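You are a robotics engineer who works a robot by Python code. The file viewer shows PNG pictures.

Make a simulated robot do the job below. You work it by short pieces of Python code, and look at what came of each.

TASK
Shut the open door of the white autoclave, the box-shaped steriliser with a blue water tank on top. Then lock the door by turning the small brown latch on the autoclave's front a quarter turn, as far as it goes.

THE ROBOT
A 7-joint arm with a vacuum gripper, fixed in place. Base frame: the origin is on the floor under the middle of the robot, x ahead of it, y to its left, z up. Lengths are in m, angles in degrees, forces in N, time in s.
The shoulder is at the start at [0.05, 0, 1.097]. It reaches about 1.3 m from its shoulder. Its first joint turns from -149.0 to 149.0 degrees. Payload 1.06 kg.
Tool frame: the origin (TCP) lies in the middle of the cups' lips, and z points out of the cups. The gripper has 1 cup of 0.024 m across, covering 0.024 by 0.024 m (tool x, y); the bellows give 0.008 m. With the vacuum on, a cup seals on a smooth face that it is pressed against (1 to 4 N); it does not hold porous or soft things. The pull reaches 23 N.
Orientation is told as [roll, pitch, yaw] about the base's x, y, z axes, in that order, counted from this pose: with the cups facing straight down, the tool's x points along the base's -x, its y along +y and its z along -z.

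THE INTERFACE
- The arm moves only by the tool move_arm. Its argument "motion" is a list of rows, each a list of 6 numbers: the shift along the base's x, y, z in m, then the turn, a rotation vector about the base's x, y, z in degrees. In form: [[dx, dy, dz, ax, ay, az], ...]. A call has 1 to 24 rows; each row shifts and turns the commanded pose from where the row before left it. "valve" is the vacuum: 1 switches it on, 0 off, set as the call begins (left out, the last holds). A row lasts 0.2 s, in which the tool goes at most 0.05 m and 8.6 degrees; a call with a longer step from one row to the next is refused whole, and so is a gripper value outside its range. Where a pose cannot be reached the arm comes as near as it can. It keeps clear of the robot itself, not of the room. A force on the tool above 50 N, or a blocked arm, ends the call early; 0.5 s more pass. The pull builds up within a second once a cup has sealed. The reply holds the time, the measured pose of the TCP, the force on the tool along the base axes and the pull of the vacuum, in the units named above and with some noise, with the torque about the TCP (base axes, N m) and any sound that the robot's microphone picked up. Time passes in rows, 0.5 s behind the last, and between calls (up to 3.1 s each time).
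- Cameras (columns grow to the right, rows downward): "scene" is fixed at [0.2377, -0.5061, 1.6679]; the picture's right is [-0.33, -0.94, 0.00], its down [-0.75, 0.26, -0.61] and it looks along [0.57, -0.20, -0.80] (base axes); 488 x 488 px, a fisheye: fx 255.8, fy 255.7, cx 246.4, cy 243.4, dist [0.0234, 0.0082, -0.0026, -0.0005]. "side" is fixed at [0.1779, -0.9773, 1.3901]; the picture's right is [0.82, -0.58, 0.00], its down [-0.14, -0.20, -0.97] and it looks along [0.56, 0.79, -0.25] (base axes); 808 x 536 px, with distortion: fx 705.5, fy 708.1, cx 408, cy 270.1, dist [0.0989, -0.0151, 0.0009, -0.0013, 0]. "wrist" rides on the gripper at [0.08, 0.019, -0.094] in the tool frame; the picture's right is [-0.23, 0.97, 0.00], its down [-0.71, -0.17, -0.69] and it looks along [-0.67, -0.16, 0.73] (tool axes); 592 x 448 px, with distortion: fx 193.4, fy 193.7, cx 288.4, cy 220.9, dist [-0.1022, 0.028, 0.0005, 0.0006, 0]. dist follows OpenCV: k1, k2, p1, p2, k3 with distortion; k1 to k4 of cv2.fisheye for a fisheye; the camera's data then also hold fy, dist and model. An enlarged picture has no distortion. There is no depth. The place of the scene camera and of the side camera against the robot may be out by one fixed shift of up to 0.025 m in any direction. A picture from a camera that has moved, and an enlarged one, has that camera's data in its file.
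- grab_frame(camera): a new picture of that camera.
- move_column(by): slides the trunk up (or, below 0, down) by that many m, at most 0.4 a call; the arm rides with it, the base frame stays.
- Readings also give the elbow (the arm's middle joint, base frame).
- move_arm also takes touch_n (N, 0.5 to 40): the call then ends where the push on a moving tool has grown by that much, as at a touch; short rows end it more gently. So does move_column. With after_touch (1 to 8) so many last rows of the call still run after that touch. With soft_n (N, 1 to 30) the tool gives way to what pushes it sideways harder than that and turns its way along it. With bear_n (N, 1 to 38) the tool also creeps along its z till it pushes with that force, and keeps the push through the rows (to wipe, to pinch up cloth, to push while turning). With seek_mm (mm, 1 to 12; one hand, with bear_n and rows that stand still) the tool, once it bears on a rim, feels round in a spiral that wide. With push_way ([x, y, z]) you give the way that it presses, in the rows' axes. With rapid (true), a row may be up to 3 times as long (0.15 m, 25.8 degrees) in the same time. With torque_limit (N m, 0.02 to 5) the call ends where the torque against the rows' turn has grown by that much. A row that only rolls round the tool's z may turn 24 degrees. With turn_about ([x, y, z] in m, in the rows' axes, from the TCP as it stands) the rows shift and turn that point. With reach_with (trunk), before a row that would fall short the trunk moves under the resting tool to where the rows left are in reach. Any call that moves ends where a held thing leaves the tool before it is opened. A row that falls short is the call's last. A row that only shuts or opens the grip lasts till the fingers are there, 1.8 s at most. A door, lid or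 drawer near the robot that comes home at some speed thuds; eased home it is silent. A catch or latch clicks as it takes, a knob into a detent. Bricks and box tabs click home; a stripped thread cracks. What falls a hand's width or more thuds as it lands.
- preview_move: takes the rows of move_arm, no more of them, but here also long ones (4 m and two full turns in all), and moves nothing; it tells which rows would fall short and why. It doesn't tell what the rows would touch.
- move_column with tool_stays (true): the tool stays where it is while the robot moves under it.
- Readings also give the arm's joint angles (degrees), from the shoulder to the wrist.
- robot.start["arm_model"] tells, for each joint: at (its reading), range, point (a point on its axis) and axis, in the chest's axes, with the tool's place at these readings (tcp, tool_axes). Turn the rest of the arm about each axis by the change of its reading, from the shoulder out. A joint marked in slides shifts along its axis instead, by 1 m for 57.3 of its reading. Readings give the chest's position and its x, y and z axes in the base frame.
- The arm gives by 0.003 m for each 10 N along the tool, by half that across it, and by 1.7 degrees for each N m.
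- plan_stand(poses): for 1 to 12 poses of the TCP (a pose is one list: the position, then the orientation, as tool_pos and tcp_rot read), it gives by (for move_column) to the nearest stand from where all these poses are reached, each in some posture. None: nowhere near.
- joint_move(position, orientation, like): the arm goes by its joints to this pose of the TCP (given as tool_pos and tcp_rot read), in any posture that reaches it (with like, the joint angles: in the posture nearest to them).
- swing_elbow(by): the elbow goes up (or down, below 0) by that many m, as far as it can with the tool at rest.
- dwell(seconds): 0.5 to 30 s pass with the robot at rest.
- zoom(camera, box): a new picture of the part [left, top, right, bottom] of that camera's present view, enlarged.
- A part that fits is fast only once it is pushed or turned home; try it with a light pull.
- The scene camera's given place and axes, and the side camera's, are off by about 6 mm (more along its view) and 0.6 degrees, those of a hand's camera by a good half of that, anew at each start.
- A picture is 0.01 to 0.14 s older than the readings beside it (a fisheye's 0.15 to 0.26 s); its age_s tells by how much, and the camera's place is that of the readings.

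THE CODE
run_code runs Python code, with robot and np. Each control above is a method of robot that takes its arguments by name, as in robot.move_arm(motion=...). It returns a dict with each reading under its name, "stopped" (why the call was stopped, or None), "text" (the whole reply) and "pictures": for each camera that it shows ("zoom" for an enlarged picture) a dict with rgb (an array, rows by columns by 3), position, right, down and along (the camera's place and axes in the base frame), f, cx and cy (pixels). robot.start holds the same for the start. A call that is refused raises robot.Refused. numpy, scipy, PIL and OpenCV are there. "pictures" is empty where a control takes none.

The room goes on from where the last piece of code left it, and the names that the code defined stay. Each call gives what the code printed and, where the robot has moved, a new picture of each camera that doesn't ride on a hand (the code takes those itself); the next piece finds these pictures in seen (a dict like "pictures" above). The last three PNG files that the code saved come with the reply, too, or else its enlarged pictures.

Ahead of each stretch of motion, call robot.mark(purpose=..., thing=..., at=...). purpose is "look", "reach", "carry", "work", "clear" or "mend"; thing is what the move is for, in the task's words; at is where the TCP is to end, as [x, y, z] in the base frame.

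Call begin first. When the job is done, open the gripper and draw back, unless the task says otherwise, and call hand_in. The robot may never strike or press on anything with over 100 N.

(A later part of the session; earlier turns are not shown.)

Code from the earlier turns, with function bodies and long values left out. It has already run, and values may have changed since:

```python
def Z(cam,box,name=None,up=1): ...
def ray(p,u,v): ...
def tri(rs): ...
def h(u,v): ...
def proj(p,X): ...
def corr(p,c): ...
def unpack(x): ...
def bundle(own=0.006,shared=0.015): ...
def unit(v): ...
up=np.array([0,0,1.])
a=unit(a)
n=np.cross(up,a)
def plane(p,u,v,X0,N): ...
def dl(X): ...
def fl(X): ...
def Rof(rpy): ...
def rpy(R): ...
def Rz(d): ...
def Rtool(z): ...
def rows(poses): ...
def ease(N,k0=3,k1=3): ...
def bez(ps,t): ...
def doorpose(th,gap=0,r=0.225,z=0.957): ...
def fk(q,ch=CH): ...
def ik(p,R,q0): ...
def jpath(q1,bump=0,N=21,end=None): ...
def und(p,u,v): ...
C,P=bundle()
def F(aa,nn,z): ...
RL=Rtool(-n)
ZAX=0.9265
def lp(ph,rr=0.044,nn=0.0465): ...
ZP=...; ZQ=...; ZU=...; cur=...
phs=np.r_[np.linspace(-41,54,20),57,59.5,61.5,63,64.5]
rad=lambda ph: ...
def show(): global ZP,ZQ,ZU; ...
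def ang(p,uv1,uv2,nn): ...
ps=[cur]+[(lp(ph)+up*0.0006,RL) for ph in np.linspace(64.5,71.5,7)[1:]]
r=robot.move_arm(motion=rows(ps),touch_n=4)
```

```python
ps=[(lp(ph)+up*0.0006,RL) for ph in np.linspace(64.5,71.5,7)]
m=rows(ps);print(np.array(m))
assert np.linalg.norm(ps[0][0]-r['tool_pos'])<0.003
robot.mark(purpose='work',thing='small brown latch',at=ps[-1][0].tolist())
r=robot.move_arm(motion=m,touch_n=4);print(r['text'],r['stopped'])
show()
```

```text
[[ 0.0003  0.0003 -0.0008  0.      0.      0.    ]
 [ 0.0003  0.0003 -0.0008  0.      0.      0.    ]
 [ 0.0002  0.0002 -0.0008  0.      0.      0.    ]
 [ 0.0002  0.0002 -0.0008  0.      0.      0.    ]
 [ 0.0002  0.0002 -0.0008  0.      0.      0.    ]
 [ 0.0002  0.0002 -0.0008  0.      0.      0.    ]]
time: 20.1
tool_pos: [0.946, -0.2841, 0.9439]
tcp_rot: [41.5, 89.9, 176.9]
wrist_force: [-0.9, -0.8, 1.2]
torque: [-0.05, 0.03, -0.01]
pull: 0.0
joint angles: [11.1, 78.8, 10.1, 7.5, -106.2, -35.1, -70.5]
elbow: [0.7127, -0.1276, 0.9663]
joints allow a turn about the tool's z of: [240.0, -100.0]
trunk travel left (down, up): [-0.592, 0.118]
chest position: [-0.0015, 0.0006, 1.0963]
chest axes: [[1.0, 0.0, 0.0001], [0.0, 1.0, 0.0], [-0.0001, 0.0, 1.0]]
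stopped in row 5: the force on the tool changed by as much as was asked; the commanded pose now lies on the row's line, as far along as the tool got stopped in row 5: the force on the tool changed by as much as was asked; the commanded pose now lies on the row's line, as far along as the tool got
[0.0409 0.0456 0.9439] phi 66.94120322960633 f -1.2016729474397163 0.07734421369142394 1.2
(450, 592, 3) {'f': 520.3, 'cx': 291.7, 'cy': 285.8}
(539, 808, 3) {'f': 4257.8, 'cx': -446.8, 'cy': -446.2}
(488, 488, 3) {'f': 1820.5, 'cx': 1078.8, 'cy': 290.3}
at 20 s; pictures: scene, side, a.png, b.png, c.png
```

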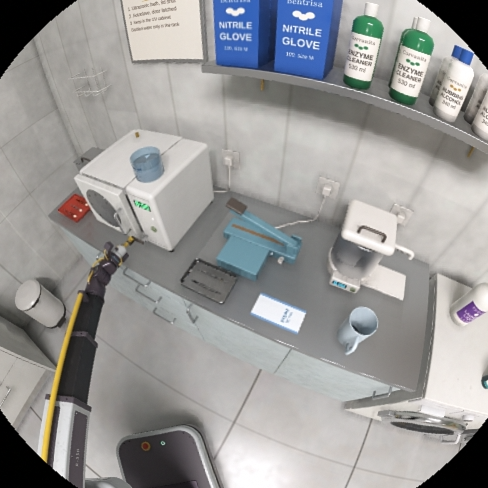

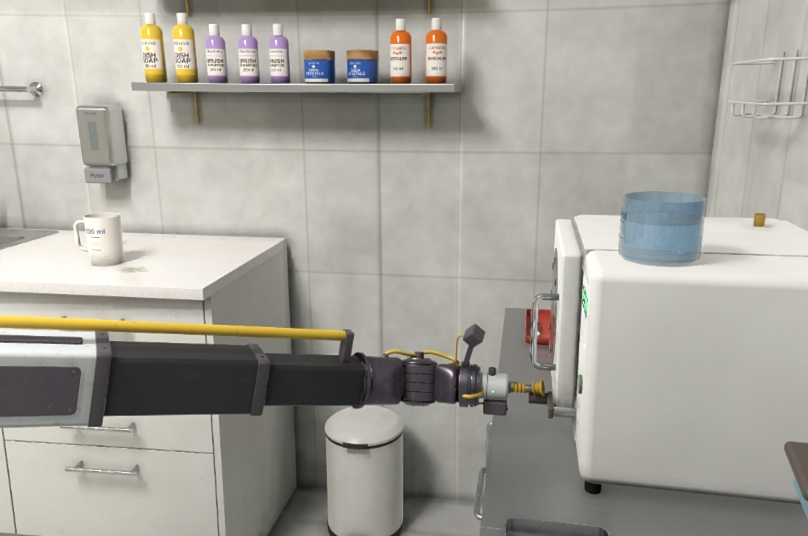

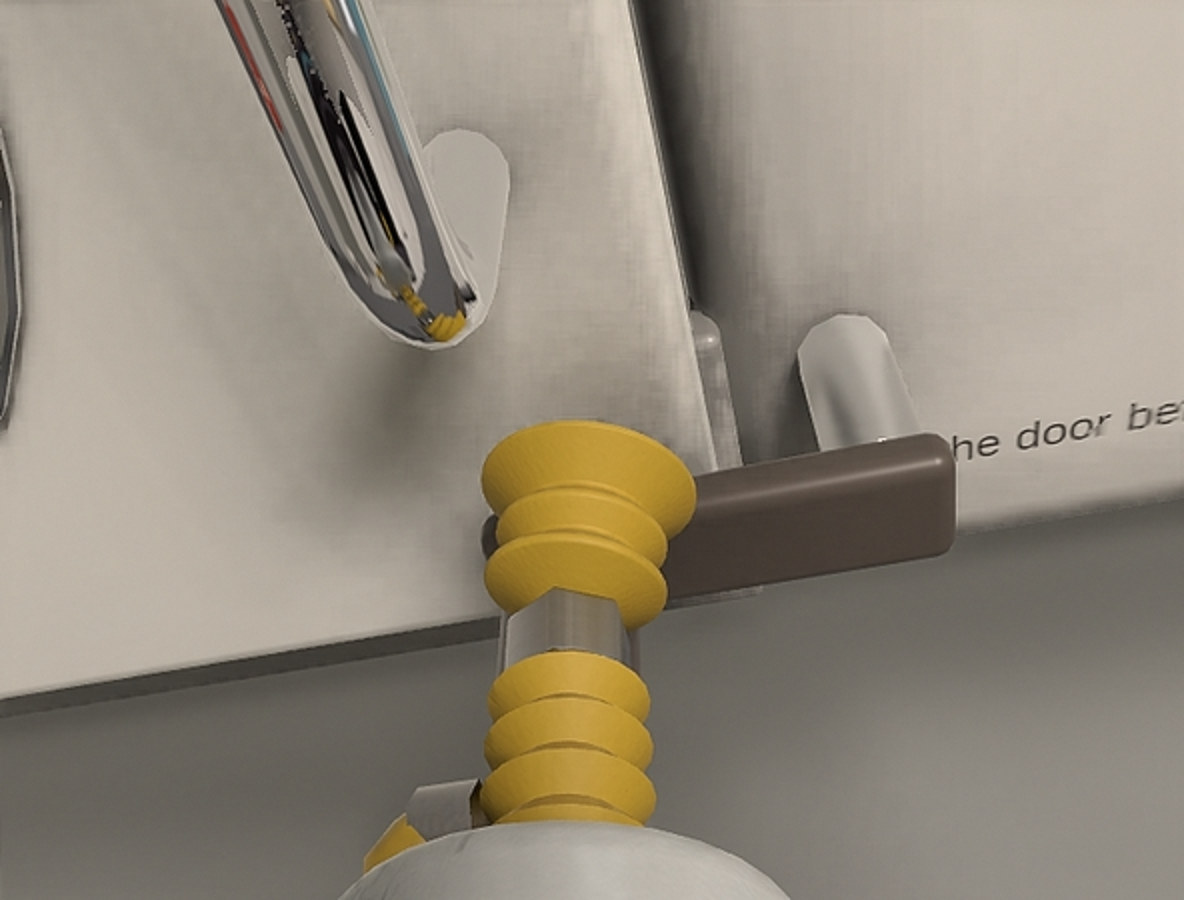

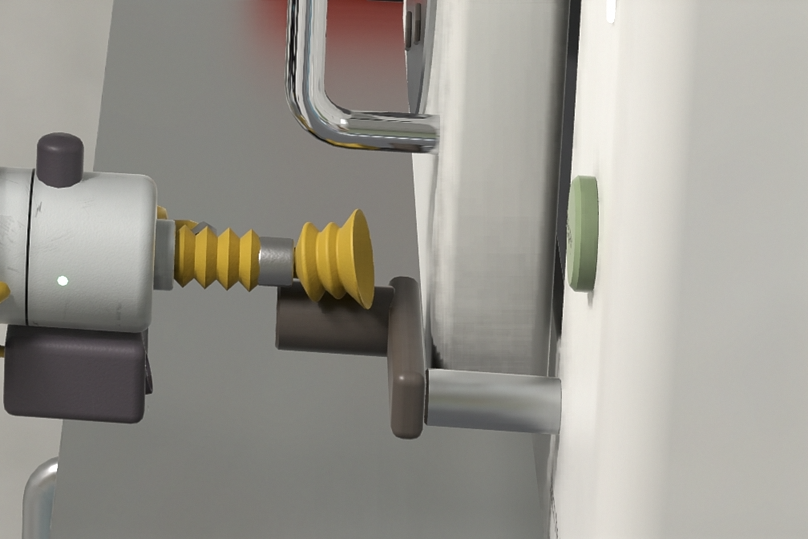

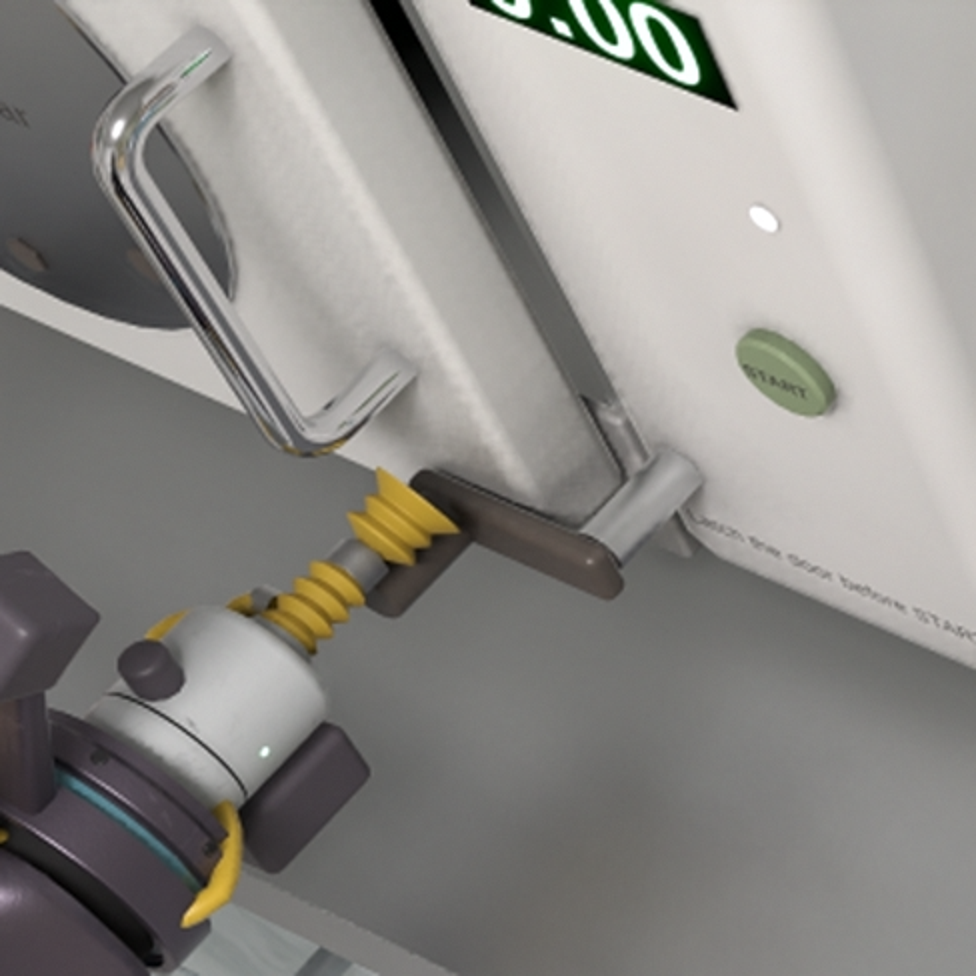

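```python
print('lower edge',ang(ZU,h(935,557),h(672,597),0.039)[0])
steps=[(0.0005,0.004),(0.005,0.003),(0.015,0),(0.028,0),(0.036,0.004),(0.036,0.008),(0.025,0.007),(0.01,0.003)]
m=[[float(v) for v in np.r_[n*dn_+up*dz,0,0,0]] for dn_,dz in steps]
t=robot.preview_move(motion=m)['text'];print(t)
if t.startswith('every'):
    robot.mark(purpose='clear',thing='small brown latch',at=(np.array(r['tool_pos'])+np.array(m)[:,:3].sum(0)).tolist())
    r=robot.move_arm(motion=m,valve=0);print(r['text'])
    ZU=Z('wrist',[220,70,380,190],'a.png',2);ZU['cam']='wrist'
    ZP=Z('side',[490,345,610,435],'b.png',1);ZP['cam']='side'
    ZQ=Z('scene',[45,115,225,295],'c.png',2)
```

```text
lower edge 88.71918748962402
every row is in reach
time: 22.2
tool_pos: [0.836, -0.1748, 0.9717]
tcp_rot: [22.7, 90.0, 158.1]
wrist_force: [0.1, 0.2, 0.0]
torque: [0.03, -0.01, 0.02]
pull: 0.0
joint angles: [3.4, 79.2, 6.5, 3.9, -102.0, -42.4, -73.9]
elbow: [0.5969, -0.0354, 0.9915]
joints allow a turn about the tool's z of: [240.0, -100.0]
trunk travel left (down, up): [-0.592, 0.118]
chest position: [-0.0013, 0.0006, 1.0963]
chest axes: [[1.0, 0.0, -0.0001], [0.0, 1.0, 0.0], [0.0001, 0.0, 1.0]]
(450, 592, 3) {'f': 661.9, 'cx': 252.6, 'cy': 556.4}
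(539, 808, 3) {'f': 4257.8, 'cx': -446.8, 'cy': -446.2}
(488, 488, 3) {'f': 485.5, 'cx': 528.7, 'cy': 350.5}
at 22 s; pictures: scene, side, a.png, b.png, c.png
```

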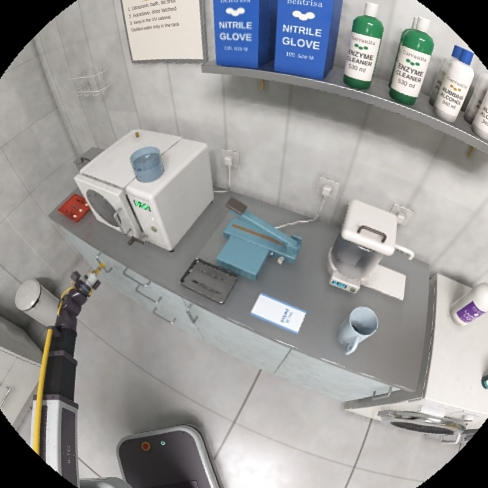

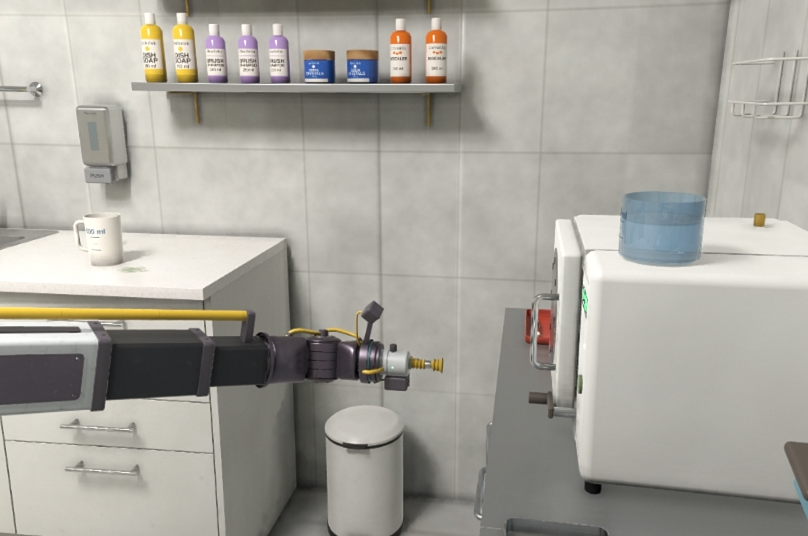

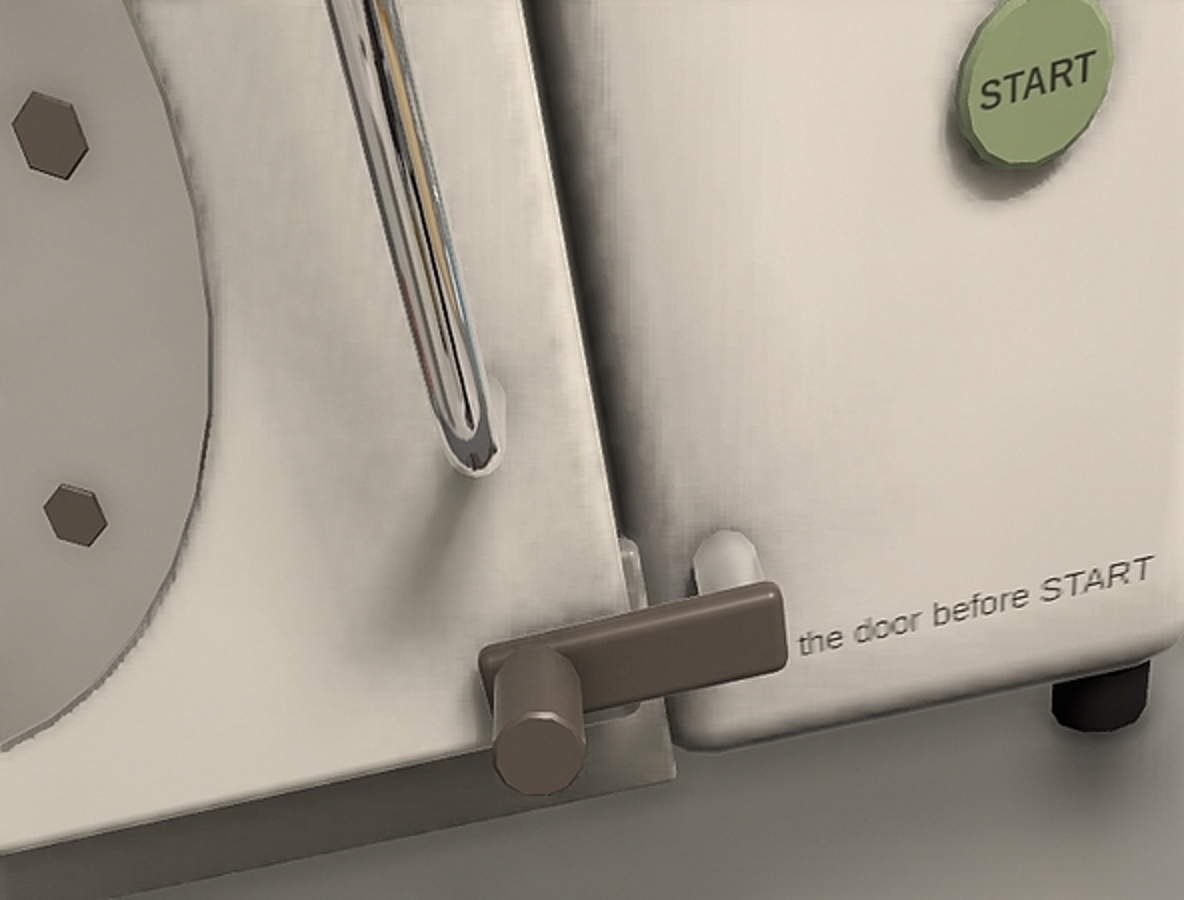

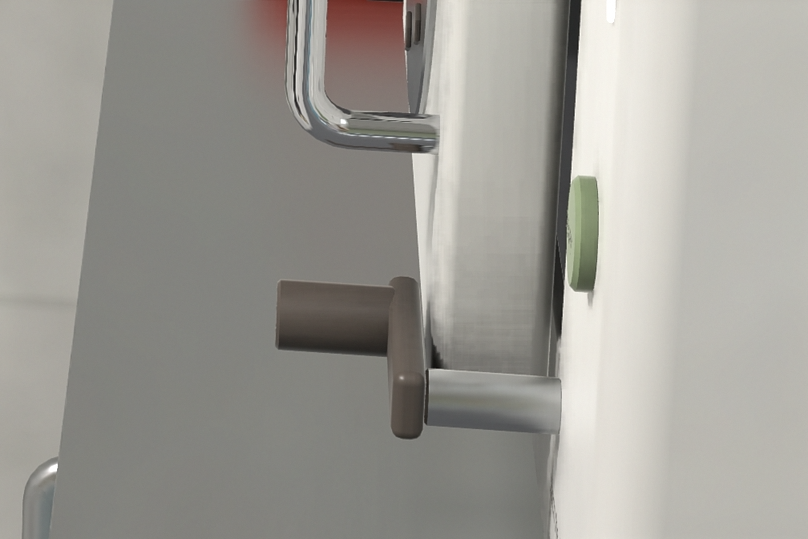

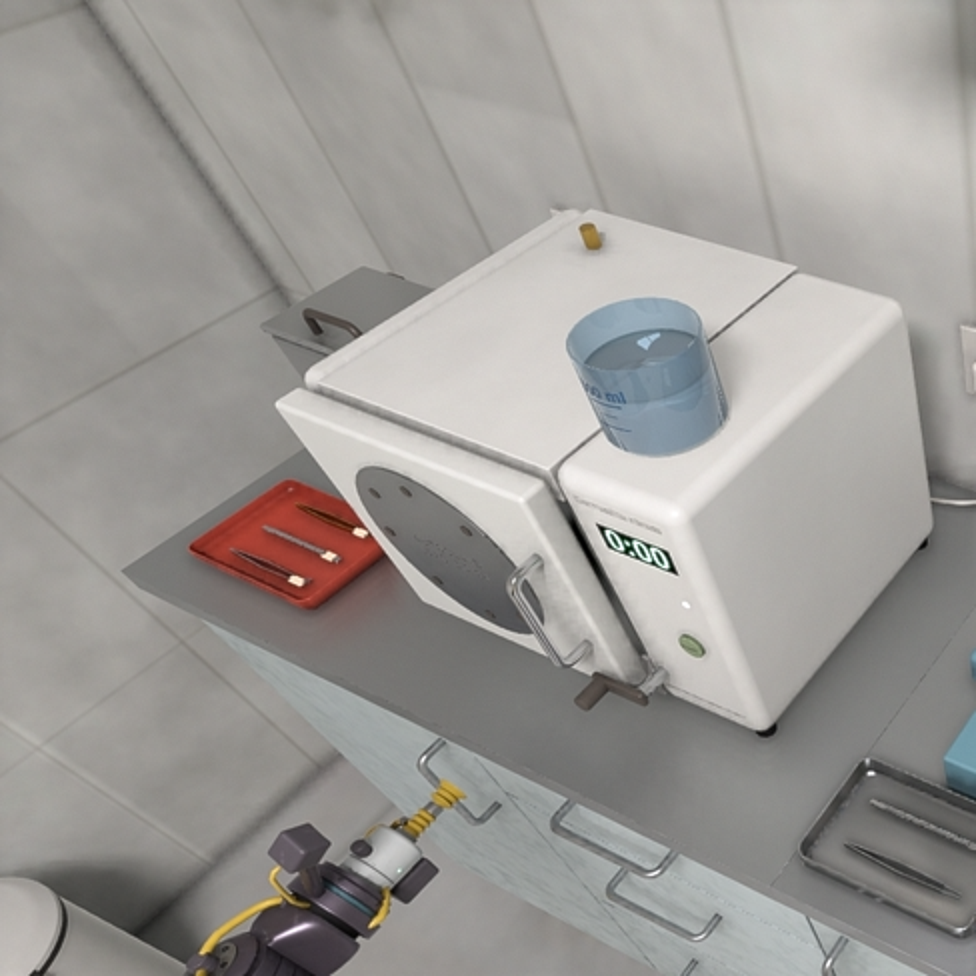

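```python
print('upper',ang(ZU,h(765,582),h(490,644),0.033)[0],'lower',ang(ZU,h(775,671),h(586,713),0.039)[0],'door bottom',ang(ZU,h(488,747),h(2,855),0.030)[0])
X,e=tri([ray(corr(ZU,C),*h(540,757)),ray(corr(ZP,C),277,315)]);x=fl(X);print(x,e,np.degrees(np.arctan2(x[0],x[2]-ZAX)))
```

```text
upper 89.44811530062803 lower 89.91323194068458 door bottom 90.00557617771108
[0.0445 0.0683 0.9266] [0.3, 0.3] 89.86075145012379
at 22 s; pictures: none, as the robot has not moved
```

Request:
hand_in()

```text
Handed in.
```

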